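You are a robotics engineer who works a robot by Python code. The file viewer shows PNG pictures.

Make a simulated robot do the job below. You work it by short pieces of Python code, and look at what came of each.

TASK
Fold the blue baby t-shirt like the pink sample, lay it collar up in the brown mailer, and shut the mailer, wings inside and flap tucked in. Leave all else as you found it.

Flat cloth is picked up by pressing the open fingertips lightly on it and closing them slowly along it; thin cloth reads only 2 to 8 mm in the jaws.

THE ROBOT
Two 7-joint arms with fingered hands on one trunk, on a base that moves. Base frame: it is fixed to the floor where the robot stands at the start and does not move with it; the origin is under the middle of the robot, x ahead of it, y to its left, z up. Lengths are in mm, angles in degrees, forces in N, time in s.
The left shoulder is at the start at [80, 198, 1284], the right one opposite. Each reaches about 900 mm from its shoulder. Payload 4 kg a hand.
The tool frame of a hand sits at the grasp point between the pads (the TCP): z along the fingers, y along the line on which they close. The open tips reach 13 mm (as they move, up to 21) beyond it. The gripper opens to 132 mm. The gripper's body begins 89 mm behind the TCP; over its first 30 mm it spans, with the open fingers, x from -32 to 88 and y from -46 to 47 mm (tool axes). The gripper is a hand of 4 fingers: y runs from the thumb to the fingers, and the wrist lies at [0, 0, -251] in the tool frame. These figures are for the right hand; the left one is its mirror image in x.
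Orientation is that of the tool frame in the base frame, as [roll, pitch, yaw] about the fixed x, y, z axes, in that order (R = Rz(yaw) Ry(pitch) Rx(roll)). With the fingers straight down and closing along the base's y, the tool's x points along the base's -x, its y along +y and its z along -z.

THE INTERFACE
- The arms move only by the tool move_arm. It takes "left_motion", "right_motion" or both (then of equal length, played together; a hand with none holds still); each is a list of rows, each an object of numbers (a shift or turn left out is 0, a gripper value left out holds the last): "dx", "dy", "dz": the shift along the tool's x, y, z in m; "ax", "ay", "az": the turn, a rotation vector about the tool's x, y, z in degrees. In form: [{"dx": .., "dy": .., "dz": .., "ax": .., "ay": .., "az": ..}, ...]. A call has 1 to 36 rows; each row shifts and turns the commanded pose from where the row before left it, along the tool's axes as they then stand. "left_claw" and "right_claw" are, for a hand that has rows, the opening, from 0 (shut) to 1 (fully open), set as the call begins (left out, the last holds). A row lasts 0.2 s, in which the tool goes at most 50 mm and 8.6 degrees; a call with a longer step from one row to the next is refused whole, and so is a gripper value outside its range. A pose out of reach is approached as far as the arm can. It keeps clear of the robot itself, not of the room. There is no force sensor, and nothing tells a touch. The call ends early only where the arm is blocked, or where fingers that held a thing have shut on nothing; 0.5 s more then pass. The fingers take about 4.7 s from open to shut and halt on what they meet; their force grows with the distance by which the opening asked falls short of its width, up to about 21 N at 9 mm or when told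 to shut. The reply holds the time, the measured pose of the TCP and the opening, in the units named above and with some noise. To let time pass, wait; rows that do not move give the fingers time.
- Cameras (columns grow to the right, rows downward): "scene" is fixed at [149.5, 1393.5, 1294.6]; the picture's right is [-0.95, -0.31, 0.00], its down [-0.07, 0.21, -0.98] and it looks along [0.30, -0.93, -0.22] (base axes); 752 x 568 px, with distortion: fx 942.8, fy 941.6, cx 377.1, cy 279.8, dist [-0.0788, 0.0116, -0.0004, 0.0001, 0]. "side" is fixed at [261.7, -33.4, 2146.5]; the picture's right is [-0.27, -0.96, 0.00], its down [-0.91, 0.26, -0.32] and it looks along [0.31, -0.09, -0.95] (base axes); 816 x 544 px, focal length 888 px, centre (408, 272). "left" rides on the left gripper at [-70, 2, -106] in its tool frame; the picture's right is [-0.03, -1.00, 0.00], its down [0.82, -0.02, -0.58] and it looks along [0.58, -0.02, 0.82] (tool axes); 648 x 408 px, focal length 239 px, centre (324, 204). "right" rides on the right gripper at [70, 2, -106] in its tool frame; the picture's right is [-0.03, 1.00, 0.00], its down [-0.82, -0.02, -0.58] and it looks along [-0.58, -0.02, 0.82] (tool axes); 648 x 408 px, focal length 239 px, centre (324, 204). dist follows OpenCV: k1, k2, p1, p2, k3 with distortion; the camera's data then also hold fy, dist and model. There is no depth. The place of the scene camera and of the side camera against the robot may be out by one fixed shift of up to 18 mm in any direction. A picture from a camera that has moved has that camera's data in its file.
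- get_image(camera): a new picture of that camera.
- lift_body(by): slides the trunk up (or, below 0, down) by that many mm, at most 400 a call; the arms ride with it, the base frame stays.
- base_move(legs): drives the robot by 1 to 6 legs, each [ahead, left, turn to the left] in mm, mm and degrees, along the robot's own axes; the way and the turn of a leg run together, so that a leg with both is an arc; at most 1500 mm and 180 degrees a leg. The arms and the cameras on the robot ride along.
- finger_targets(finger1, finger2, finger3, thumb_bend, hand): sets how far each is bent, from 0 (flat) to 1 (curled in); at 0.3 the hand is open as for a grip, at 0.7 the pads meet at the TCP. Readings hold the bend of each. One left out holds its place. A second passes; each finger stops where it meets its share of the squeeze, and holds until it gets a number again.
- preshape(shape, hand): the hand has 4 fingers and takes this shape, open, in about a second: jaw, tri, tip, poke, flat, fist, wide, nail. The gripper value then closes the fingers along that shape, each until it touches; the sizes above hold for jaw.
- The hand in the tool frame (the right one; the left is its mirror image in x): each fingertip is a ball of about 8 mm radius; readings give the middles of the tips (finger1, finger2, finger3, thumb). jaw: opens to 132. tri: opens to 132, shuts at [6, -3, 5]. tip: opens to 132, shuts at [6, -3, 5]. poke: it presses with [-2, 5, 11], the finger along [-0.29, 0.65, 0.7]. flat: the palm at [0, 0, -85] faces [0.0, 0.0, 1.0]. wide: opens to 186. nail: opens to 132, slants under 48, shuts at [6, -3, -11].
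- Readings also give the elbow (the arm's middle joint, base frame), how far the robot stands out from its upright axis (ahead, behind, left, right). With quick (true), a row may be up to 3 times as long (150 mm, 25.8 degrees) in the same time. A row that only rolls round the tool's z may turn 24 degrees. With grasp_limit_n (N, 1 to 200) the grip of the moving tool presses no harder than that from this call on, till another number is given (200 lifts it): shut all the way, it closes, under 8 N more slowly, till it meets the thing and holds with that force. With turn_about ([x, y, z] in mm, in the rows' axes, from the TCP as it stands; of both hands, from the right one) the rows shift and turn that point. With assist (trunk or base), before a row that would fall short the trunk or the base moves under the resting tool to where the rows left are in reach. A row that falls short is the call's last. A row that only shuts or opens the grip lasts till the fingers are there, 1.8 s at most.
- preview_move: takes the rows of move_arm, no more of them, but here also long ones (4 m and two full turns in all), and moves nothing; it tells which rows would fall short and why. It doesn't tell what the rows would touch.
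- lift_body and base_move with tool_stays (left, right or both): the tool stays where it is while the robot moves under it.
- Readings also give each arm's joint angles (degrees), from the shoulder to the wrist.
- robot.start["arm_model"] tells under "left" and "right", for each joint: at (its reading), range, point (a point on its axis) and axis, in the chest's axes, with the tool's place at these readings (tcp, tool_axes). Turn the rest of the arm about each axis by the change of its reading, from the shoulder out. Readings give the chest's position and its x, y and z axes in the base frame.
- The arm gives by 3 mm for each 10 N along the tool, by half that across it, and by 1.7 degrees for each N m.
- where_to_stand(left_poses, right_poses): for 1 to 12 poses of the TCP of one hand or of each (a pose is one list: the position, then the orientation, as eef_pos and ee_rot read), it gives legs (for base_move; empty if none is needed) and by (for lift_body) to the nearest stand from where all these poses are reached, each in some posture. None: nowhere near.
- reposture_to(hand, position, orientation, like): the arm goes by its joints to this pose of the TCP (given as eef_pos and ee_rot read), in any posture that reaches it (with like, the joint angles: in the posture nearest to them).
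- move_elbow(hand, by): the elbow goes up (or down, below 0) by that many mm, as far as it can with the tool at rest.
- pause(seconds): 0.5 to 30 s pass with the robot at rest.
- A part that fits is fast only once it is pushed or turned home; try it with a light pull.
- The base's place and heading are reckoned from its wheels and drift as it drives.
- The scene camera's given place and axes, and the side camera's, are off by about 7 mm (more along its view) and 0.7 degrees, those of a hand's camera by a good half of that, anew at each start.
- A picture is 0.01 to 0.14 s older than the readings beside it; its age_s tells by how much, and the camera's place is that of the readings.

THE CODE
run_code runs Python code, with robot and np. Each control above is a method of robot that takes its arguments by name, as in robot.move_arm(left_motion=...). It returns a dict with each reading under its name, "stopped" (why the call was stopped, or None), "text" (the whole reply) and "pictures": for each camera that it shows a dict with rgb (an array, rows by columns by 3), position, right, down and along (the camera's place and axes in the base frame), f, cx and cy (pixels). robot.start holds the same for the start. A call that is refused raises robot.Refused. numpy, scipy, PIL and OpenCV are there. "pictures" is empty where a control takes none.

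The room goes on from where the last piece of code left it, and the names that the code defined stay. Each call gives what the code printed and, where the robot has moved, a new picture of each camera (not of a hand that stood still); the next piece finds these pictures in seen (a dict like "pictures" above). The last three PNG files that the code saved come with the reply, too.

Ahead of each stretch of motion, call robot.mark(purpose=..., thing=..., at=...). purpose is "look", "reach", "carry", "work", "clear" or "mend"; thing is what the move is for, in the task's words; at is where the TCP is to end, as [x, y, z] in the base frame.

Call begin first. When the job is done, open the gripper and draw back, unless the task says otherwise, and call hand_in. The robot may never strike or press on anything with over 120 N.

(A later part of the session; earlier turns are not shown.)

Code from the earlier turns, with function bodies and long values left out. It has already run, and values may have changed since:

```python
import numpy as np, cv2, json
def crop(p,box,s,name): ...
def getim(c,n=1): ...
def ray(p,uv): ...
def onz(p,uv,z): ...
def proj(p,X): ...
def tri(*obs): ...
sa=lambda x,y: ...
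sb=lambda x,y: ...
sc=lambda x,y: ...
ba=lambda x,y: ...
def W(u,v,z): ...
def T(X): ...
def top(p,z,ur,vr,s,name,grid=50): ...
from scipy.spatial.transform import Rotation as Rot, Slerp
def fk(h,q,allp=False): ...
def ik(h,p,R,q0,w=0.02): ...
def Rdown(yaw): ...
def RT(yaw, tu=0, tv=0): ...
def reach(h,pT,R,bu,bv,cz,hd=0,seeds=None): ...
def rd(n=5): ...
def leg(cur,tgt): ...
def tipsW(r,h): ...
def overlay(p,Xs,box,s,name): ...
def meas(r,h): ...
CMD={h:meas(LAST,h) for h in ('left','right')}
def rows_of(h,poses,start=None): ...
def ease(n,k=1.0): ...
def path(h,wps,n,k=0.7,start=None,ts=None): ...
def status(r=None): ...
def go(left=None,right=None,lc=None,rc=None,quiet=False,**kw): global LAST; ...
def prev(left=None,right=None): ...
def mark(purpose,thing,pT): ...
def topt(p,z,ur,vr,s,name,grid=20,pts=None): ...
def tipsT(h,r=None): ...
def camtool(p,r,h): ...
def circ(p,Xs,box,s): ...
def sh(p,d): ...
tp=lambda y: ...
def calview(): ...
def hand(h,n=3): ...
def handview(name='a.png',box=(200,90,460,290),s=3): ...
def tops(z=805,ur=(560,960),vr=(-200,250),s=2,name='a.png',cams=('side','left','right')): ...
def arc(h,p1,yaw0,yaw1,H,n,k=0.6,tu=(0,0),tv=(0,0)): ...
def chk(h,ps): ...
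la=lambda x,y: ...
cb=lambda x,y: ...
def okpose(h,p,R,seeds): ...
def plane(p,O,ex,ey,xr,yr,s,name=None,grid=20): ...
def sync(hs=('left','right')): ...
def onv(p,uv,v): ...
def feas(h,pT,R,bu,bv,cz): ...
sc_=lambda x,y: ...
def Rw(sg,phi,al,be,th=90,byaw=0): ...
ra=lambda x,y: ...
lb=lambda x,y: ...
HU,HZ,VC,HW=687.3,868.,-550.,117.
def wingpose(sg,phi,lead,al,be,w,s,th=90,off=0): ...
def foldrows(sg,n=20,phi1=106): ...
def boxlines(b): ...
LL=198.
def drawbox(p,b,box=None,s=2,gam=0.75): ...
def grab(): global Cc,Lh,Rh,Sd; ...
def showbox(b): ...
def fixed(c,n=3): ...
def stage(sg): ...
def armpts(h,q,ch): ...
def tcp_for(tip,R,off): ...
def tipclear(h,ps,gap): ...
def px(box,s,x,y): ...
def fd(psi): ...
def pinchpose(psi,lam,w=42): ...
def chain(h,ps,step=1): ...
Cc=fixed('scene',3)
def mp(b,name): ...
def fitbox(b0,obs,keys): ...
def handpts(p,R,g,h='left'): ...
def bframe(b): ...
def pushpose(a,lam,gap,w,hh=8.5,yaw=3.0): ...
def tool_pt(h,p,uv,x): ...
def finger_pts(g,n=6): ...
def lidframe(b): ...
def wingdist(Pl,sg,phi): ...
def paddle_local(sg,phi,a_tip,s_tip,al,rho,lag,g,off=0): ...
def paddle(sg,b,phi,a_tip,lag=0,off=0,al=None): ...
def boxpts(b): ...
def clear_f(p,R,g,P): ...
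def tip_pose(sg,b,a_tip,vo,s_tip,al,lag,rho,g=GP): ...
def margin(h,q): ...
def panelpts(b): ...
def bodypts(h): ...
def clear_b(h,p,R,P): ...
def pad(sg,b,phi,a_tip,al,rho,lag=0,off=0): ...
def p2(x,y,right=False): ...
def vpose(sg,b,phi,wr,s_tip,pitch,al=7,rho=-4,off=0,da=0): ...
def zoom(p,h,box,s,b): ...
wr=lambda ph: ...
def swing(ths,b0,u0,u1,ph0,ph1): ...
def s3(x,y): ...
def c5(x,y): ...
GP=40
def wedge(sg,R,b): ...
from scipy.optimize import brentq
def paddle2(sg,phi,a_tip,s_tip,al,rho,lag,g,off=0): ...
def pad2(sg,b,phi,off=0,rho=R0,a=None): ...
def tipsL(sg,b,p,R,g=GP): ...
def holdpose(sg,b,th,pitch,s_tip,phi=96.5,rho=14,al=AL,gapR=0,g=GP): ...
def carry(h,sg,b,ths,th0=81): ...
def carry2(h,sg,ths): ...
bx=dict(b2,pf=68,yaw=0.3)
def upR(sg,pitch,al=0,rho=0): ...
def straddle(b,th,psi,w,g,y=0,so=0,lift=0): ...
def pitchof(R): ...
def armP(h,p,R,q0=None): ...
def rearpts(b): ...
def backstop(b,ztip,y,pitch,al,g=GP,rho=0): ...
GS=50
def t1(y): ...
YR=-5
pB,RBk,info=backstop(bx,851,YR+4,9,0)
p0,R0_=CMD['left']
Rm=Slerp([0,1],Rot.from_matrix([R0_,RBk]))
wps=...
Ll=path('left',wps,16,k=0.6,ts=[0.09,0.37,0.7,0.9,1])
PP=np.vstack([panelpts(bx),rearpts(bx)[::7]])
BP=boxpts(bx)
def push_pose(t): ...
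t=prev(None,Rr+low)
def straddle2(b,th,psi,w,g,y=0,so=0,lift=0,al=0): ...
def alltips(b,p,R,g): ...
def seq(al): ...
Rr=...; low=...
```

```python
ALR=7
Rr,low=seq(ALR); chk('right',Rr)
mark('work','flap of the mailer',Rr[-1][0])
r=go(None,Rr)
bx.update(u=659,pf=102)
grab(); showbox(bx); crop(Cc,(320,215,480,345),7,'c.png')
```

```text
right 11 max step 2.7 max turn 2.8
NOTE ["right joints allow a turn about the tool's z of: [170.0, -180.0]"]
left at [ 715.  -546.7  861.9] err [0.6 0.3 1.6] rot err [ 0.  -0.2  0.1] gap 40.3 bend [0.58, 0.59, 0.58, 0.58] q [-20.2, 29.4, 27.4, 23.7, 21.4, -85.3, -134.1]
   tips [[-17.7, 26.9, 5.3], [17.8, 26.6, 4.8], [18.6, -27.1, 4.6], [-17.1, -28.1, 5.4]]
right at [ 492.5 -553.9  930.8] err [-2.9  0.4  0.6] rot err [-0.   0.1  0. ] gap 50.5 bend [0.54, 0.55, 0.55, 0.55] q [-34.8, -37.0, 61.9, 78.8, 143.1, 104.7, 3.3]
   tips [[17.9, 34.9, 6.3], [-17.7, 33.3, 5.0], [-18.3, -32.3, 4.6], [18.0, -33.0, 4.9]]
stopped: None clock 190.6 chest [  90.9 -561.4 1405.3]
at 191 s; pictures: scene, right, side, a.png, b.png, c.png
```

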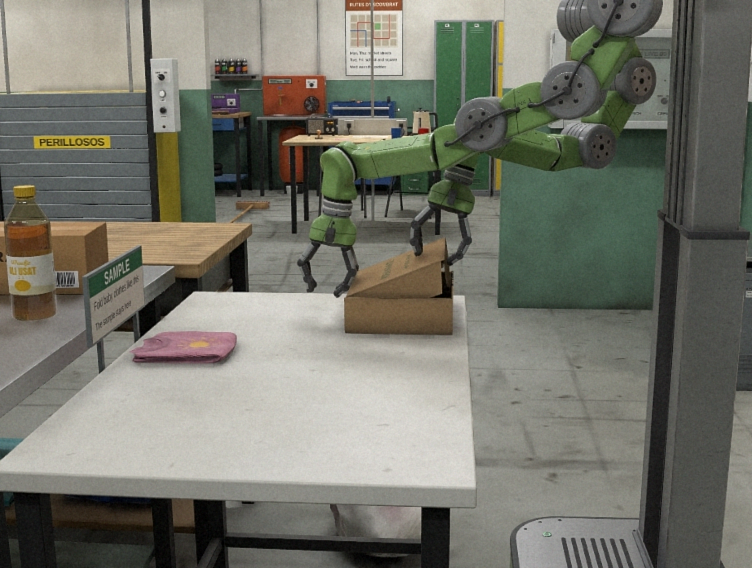

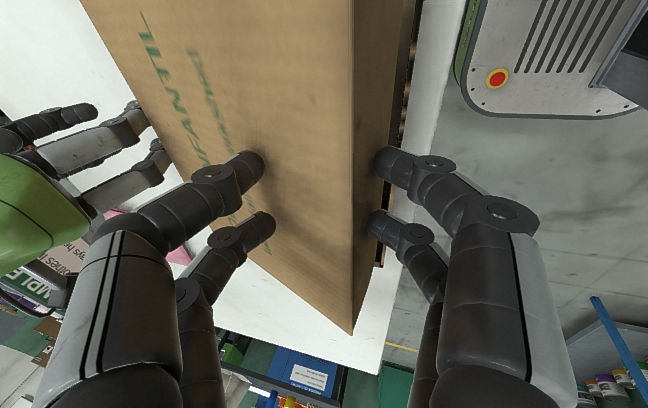

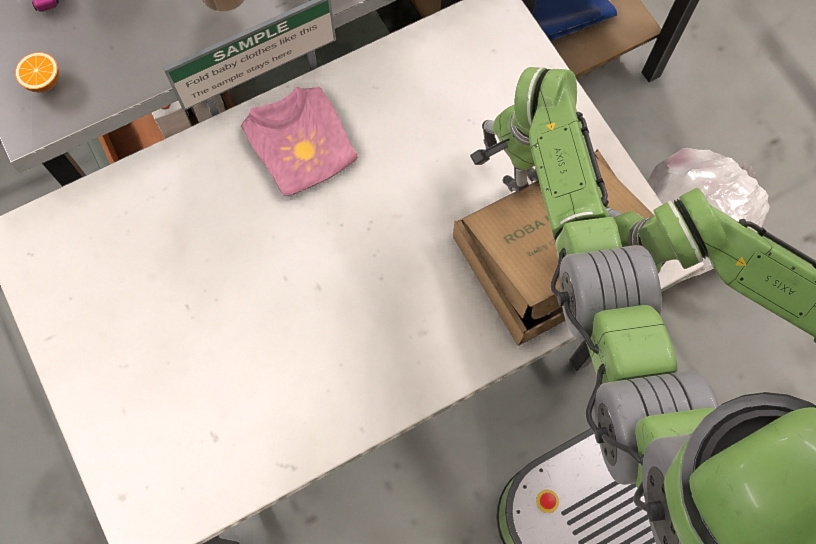

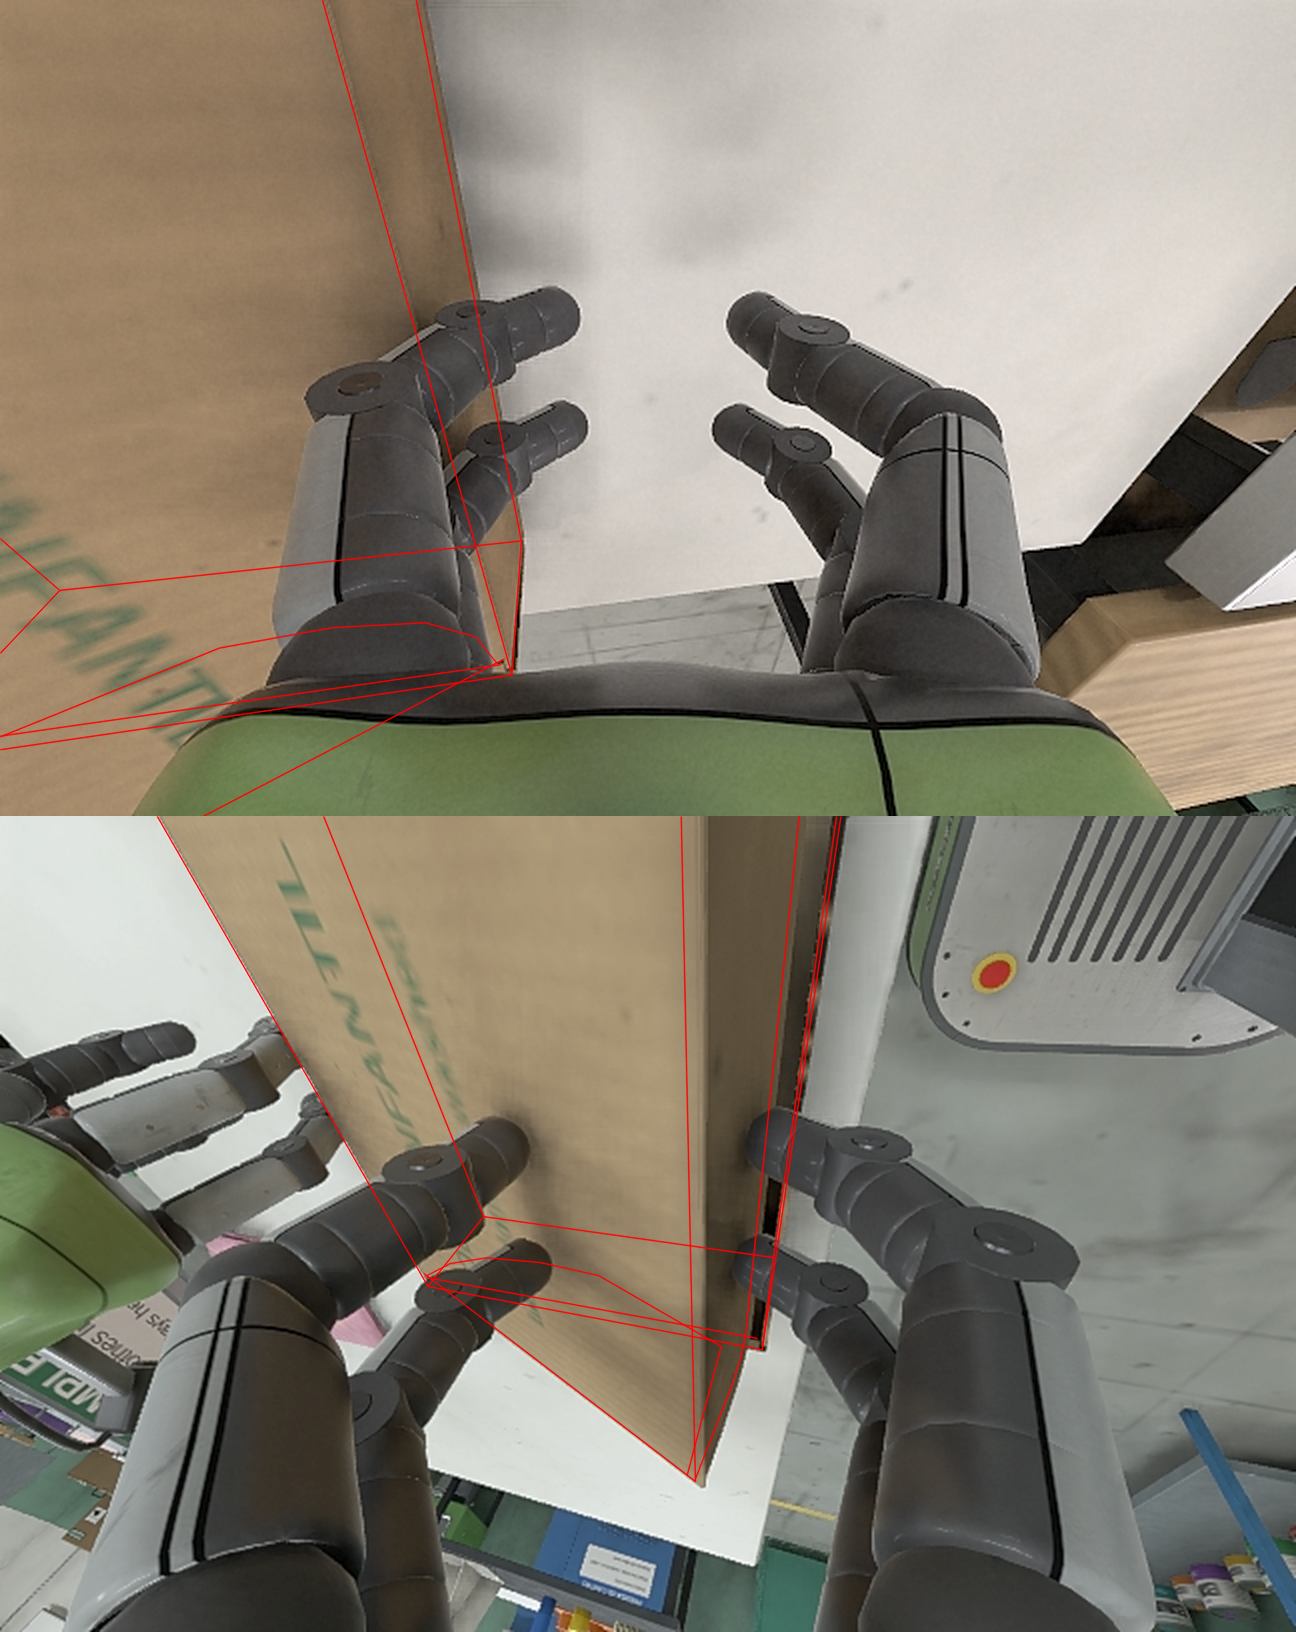

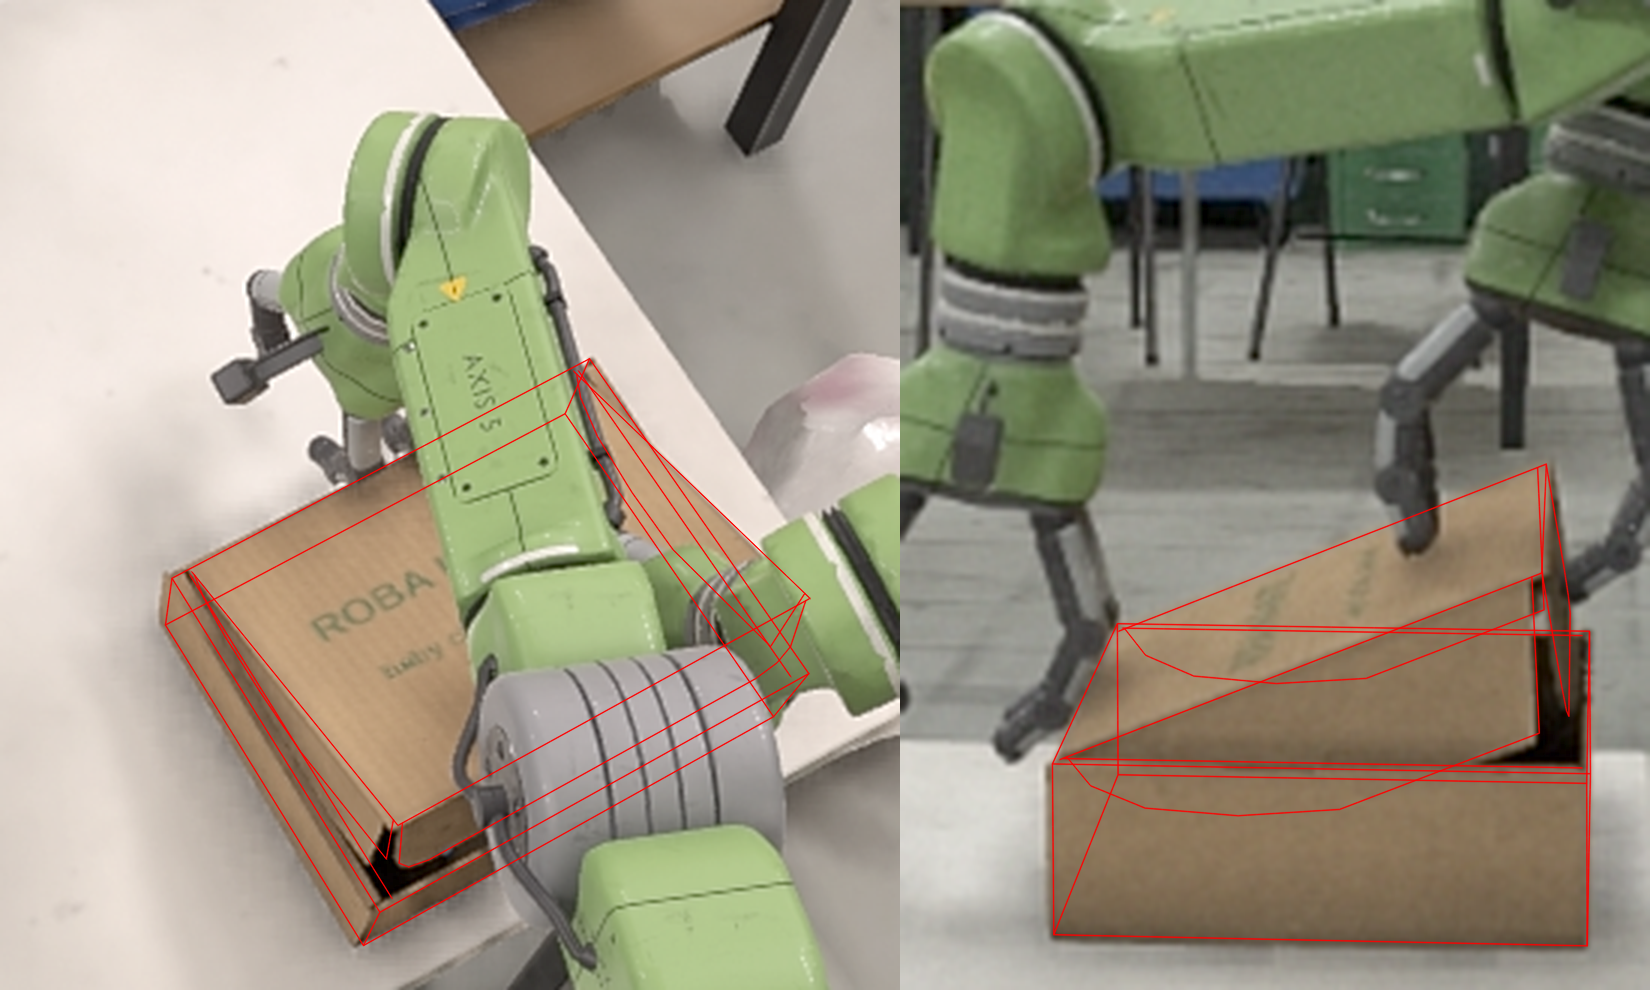

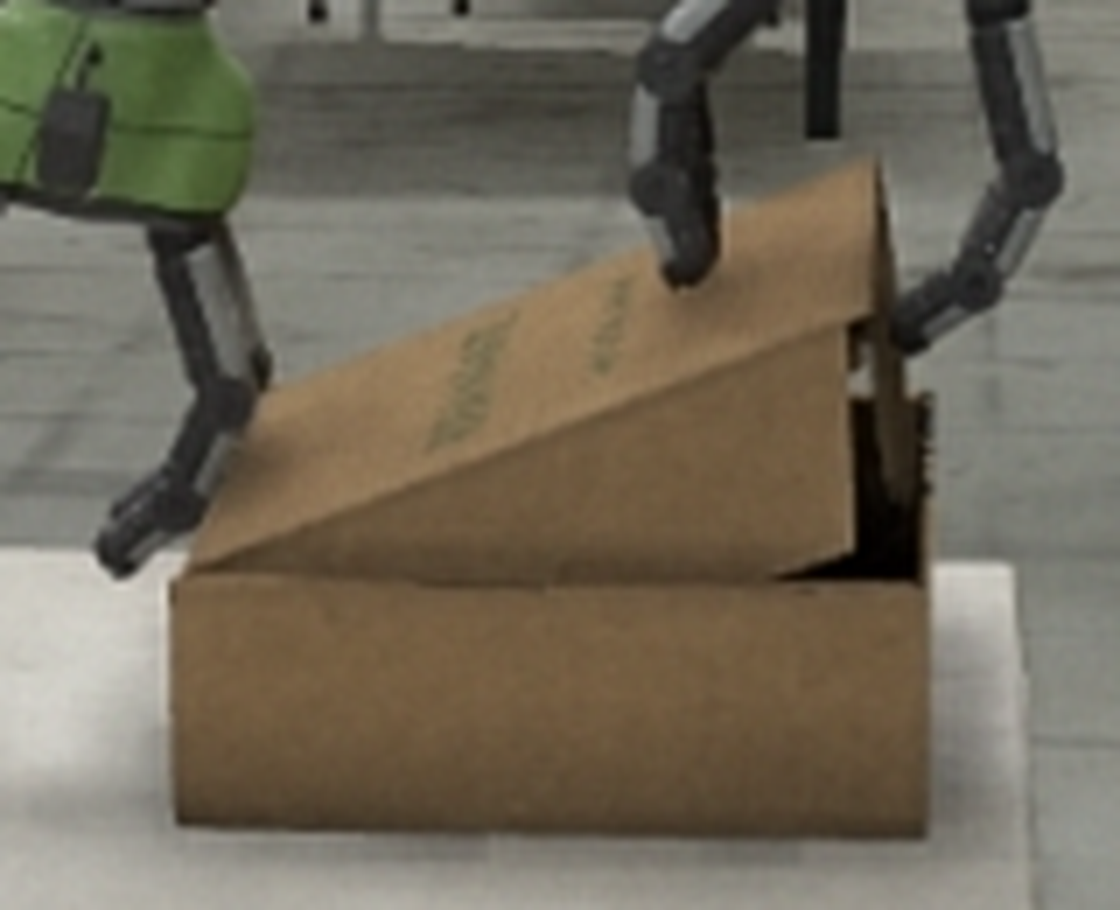

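```python
bx['u']=661
low=[straddle2(dict(bx,u=661.1),22.5+(12.8-22.5)*t,105+1.5*min(1,t/0.3),29,GS,y=YR,lift=-0.8,al=ALR) for t in ease(8,0.6)]
chk('right',low); print(alltips(bx,*low[-1],GS)); t=prev(None,low)
if 'every row is in reach' in t:
    mark('work','flap of the mailer',low[-1][0])
    r=go(None,low)
    bx.update(th=12.8,pf=103)
    grab(); showbox(bx); crop(Cc,(320,215,480,345),7,'c.png')
```

```text
right 8 max step 4.8 max turn 1.6
[array([200.7,  11.8,  16.5]), array([200.2, -23.9,  12.1]), array([141.3,   9.1,  45.3]), array([140.9, -26.7,  40.9])]
preview: every row is in reach
right fingertips at the last pose, as now bent (base frame): [[578.0, -448.0, 879.0], [570.0, -413.0, 885.0], [629.0, -403.0, 914.0], [637.0, -437.0, 909.0]]
NOTE ["right joints allow a turn about the tool's z of: [160.0, -200.0]"]
left at [ 715.2 -546.8  862.1] err [0.8 0.3 1.8] rot err [ 0.  -0.2  0.1] gap 39.9 bend [0.58, 0.58, 0.58, 0.58] q [-20.2, 29.4, 27.4, 23.7, 21.4, -85.3, -134.1]
   tips [[-18.3, 28.2, 4.8], [18.4, 28.2, 4.9], [18.6, -27.1, 4.6], [-17.1, -28.1, 5.4]]
right at [ 486.1 -554.1  903.2] err [-2.   0.1  2. ] rot err [0.1 0.1 0.1] gap 50.2 bend [0.55, 0.55, 0.55, 0.55] q [-40.2, -40.8, 53.7, 84.9, 142.7, 87.4, 16.6]
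   tips [[18.1, 33.0, 4.3], [-17.7, 33.3, 5.0], [-18.3, -32.3, 4.6], [18.0, -33.0, 4.9]]
stopped: None clock 192.7 chest [  90.9 -561.5 1405.3]
at 193 s; pictures: scene, right, side, a.png, b.png, c.png
```

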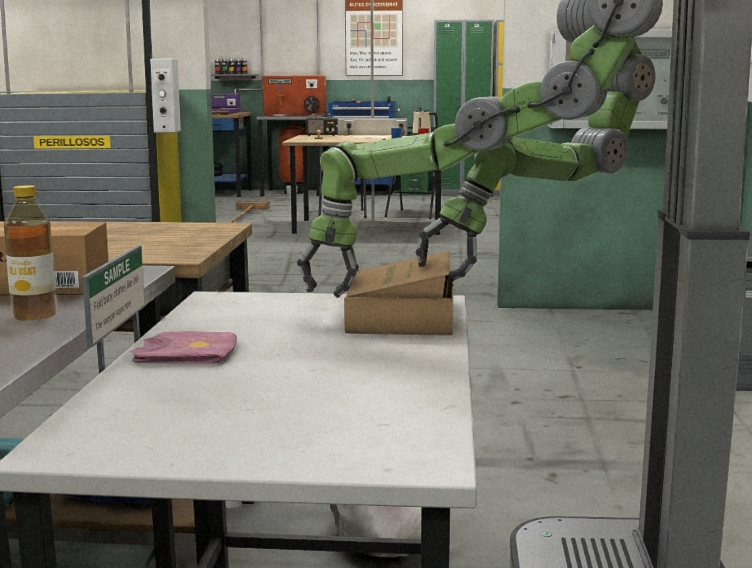

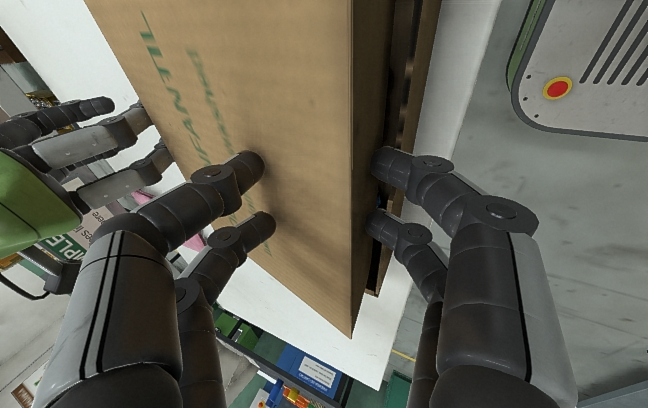

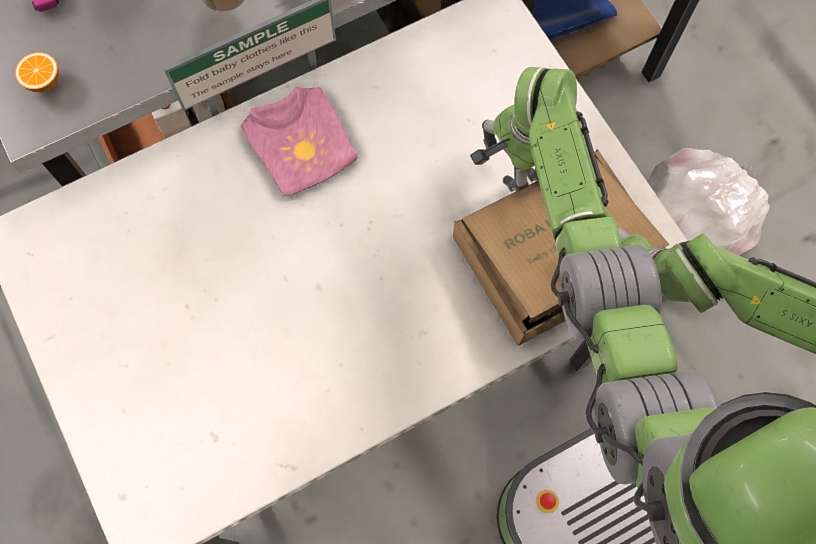

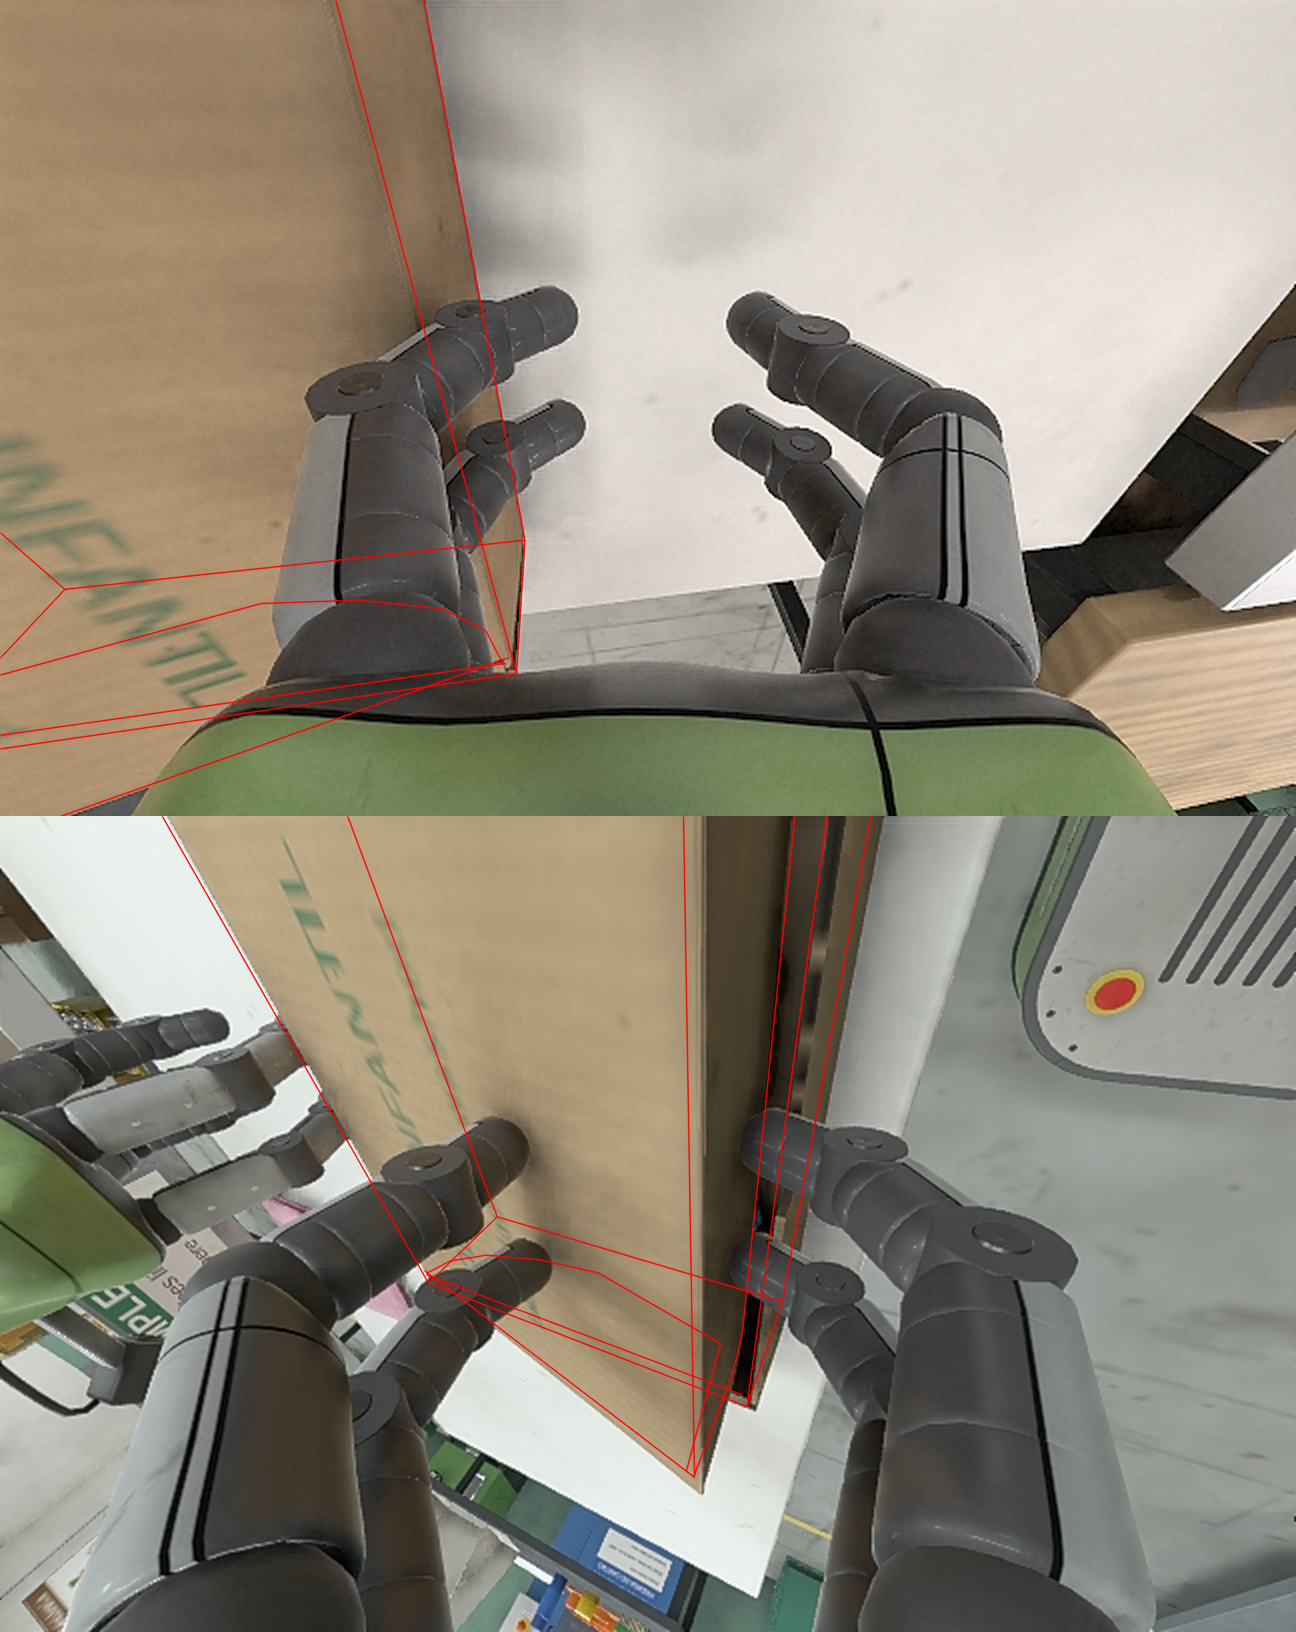

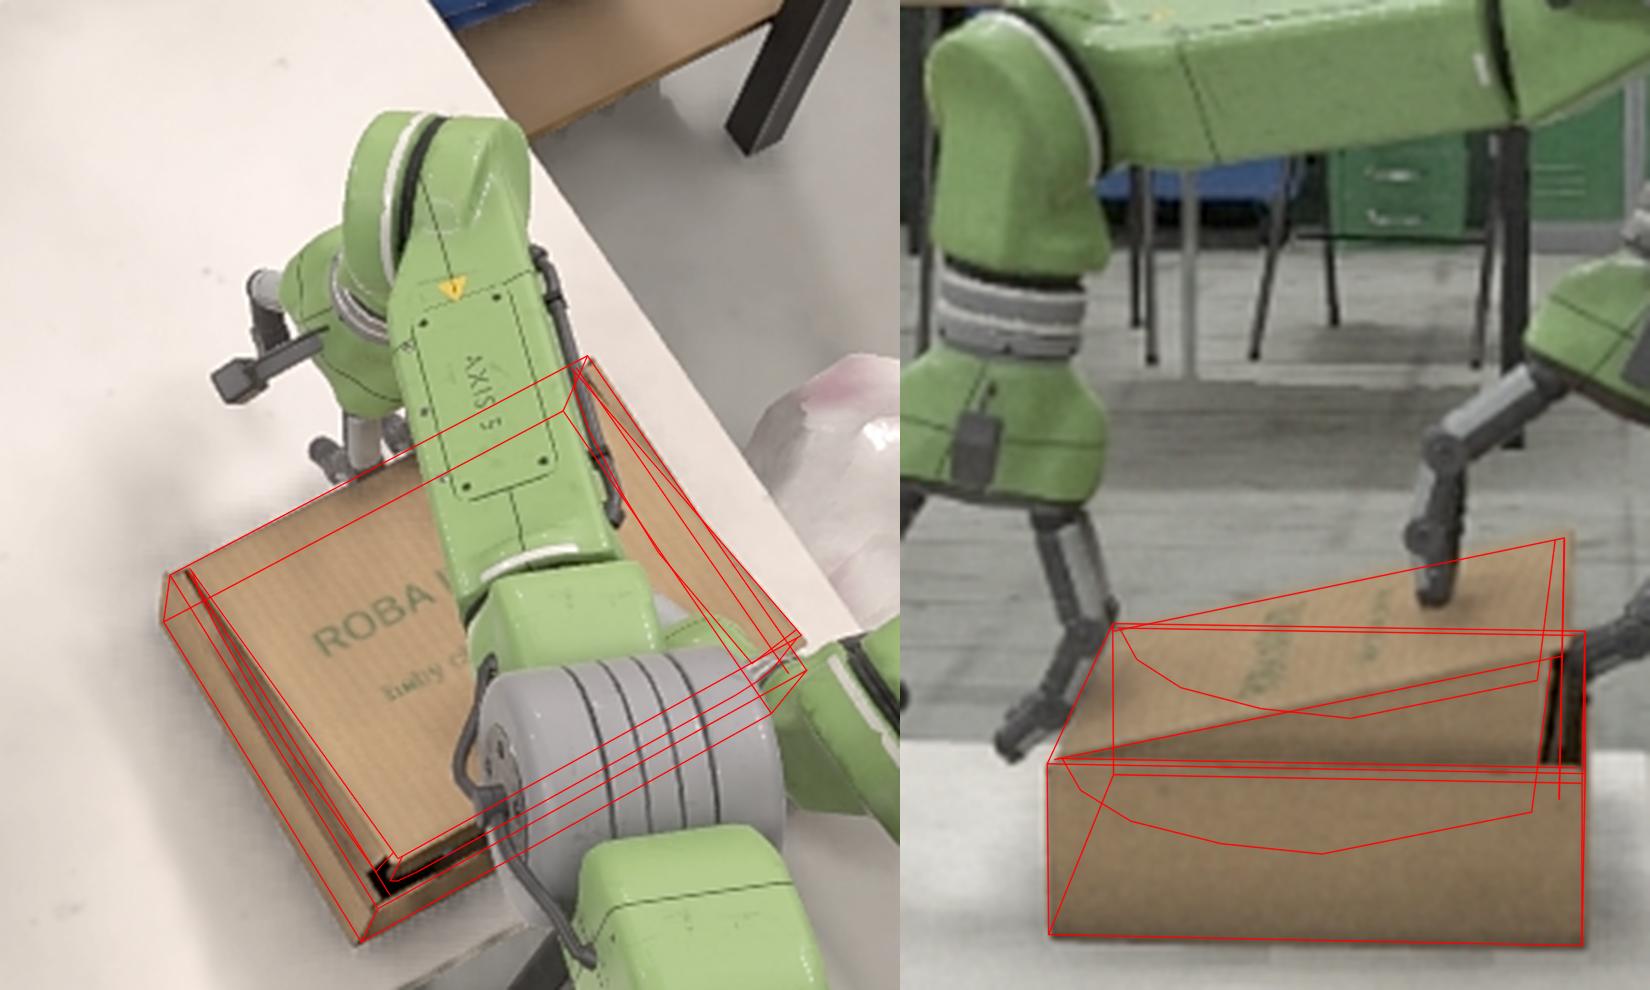

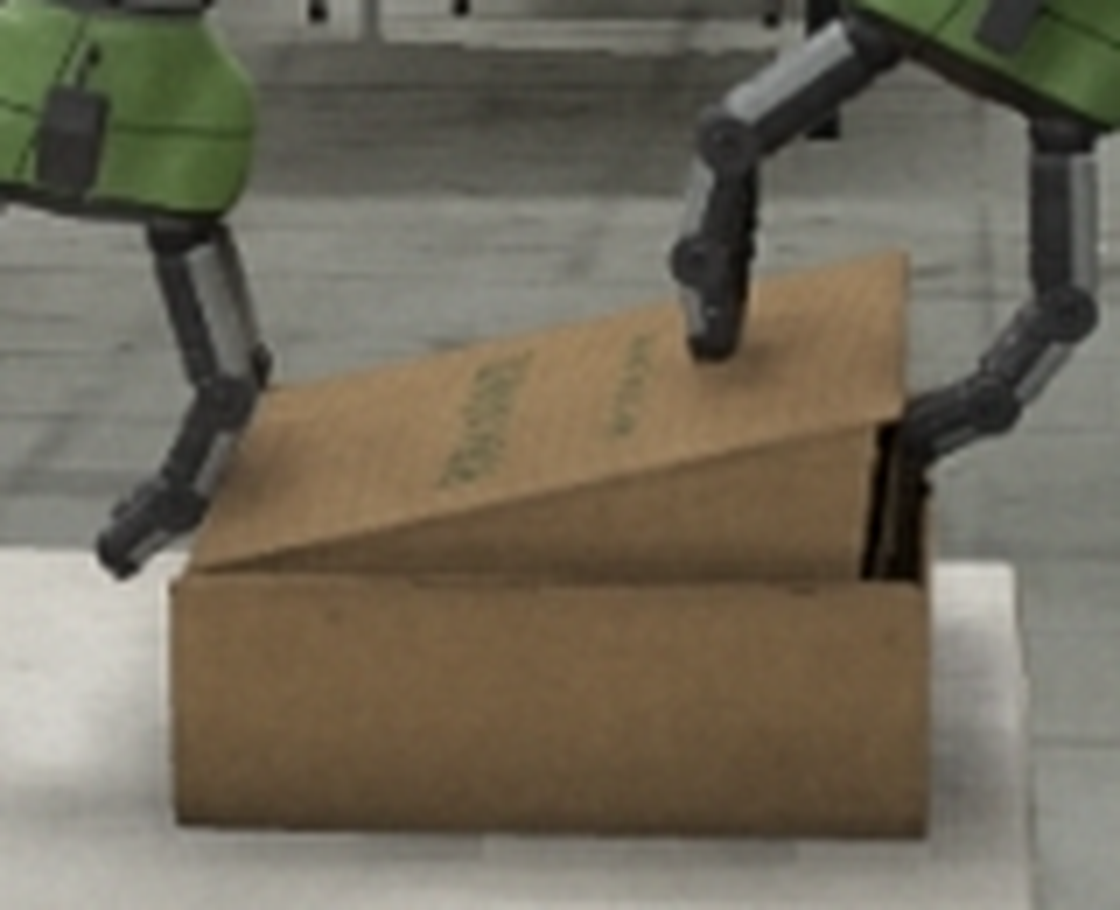

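```python
p0,R0_=CMD['right']; tf=np.array([-18,-GS/2-8,5.])
cands=[np.array([x,-GS/2-8,5.]) for x in(-18,18)]; tf=min(cands,key=lambda c:(p0+R0_@c)[2])
O_,M_=lidframe(bx); q0=M_.T@(p0+R0_@tf-O_); print(tf,q0,pitchof(R0_))
def press_pose(t):
    th=np.interp(t,[0,0.3,1],[12.8,11.5,-1.3]); dp=np.interp(t,[0,0.3,1],[0,10,20]); ds=np.interp(t,[0,0.3,1],[0,4,4])
    O_,M_=lidframe(dict(bx,th=th)); R=Rot.from_euler('y',dp,degrees=True).as_matrix()@R0_
    return O_+M_@(q0+[0,0,ds])-R@tf,R
Rr=[press_pose(t) for t in ease(12,0.5)]; chk('right',Rr)
for p,R in Rr[::2]+Rr[-1:]: print(alltips(bx,p,R,GS),round(clear_f(p,R,GS,boxpts(bx)),1))
t=prev(None,Rr)
if 'every row is in reach' in t:
    mark('work','lid of the mailer',Rr[-1][0])
    r=go(None,Rr)
    bx.update(th=0,pf=90,pl=90,pr=90)
    grab(); showbox(bx); crop(Cc,(320,215,480,345),7,'c.png')
```

```text
[ 18. -33.   5.] [  8.6 -25.9 146.6] 25.935839128822646
right 12 max step 4.2 max turn 3.1
[array([202.2,  11.8,  17.9]), array([201.9, -23.9,  13.5]), array([142. ,   9.1,  44.9]), array([141.7, -26.7,  40.5])] 4.6
[array([206.4,  11.8,  22.1]), array([206.5, -23.9,  17.7]), array([144.1,   9.1,  43.7]), array([144.1, -26.7,  39.3])] 9.3
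[array([210.3,  11.8,  21.9]), array([210.7, -23.9,  17.5]), array([146.4,   9. ,  38.3]), array([146.8, -26.7,  34. ])] 10.5
[array([212.7,  11.8,  15.4]), array([213.3, -24. ,  11. ]), array([148.1,   9. ,  28.5]), array([148.7, -26.7,  24.2])] 6.9
[array([214.3,  11.8,   9.3]), array([215.1, -24. ,   4.9]), array([149.1,   9. ,  19.3]), array([149.9, -26.7,  15. ])] 5.4
[array([215. ,  11.8,   4.4]), array([216. , -24. ,   0.1]), array([149.5,   9. ,  12. ]), array([150.5, -26.7,   7.7])] 4.9
[array([215.1,  11.8,   2.8]), array([216.2, -24. ,  -1.5]), array([149.5,   9. ,   9.5]), array([150.6, -26.7,   5.2])] 4.7
preview: every row is in reach
right fingertips at the last pose, as now bent (base frame): [[563.0, -452.0, 867.0], [556.0, -417.0, 871.0], [621.0, -405.0, 878.0], [628.0, -440.0, 874.0]]
NOTE ["right joints allow a turn about the tool's z of: [170.0, -180.0]"]
left at [ 714.  -546.9  861.4] err [-0.4  0.1  1.1] rot err [ 0.  -0.2  0.1] gap 40.3 bend [0.58, 0.58, 0.58, 0.58] q [-20.2, 28.9, 27.7, 23.9, 21.4, -85.3, -134.1]
   tips [[-18.0, 27.8, 6.0], [18.4, 28.2, 4.9], [18.6, -27.1, 4.6], [-17.1, -28.1, 5.4]]
right at [ 477.9 -554.   880.4] err [0.3 0.3 3.5] rot err [-0.1 -0.5 -0.1] gap 49.5 bend [0.55, 0.55, 0.55, 0.55] q [-32.2, -30.7, 57.3, 70.5, 147.9, 106.8, 0.7]
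   tips [[18.3, 33.7, 4.8], [-17.7, 33.3, 5.0], [-18.3, -32.3, 4.6], [17.8, -31.4, 5.4]]
stopped: None clock 195.6 chest [  91.  -561.6 1405.3]
at 196 s; pictures: scene, right, side, a.png, b.png, c.png
```

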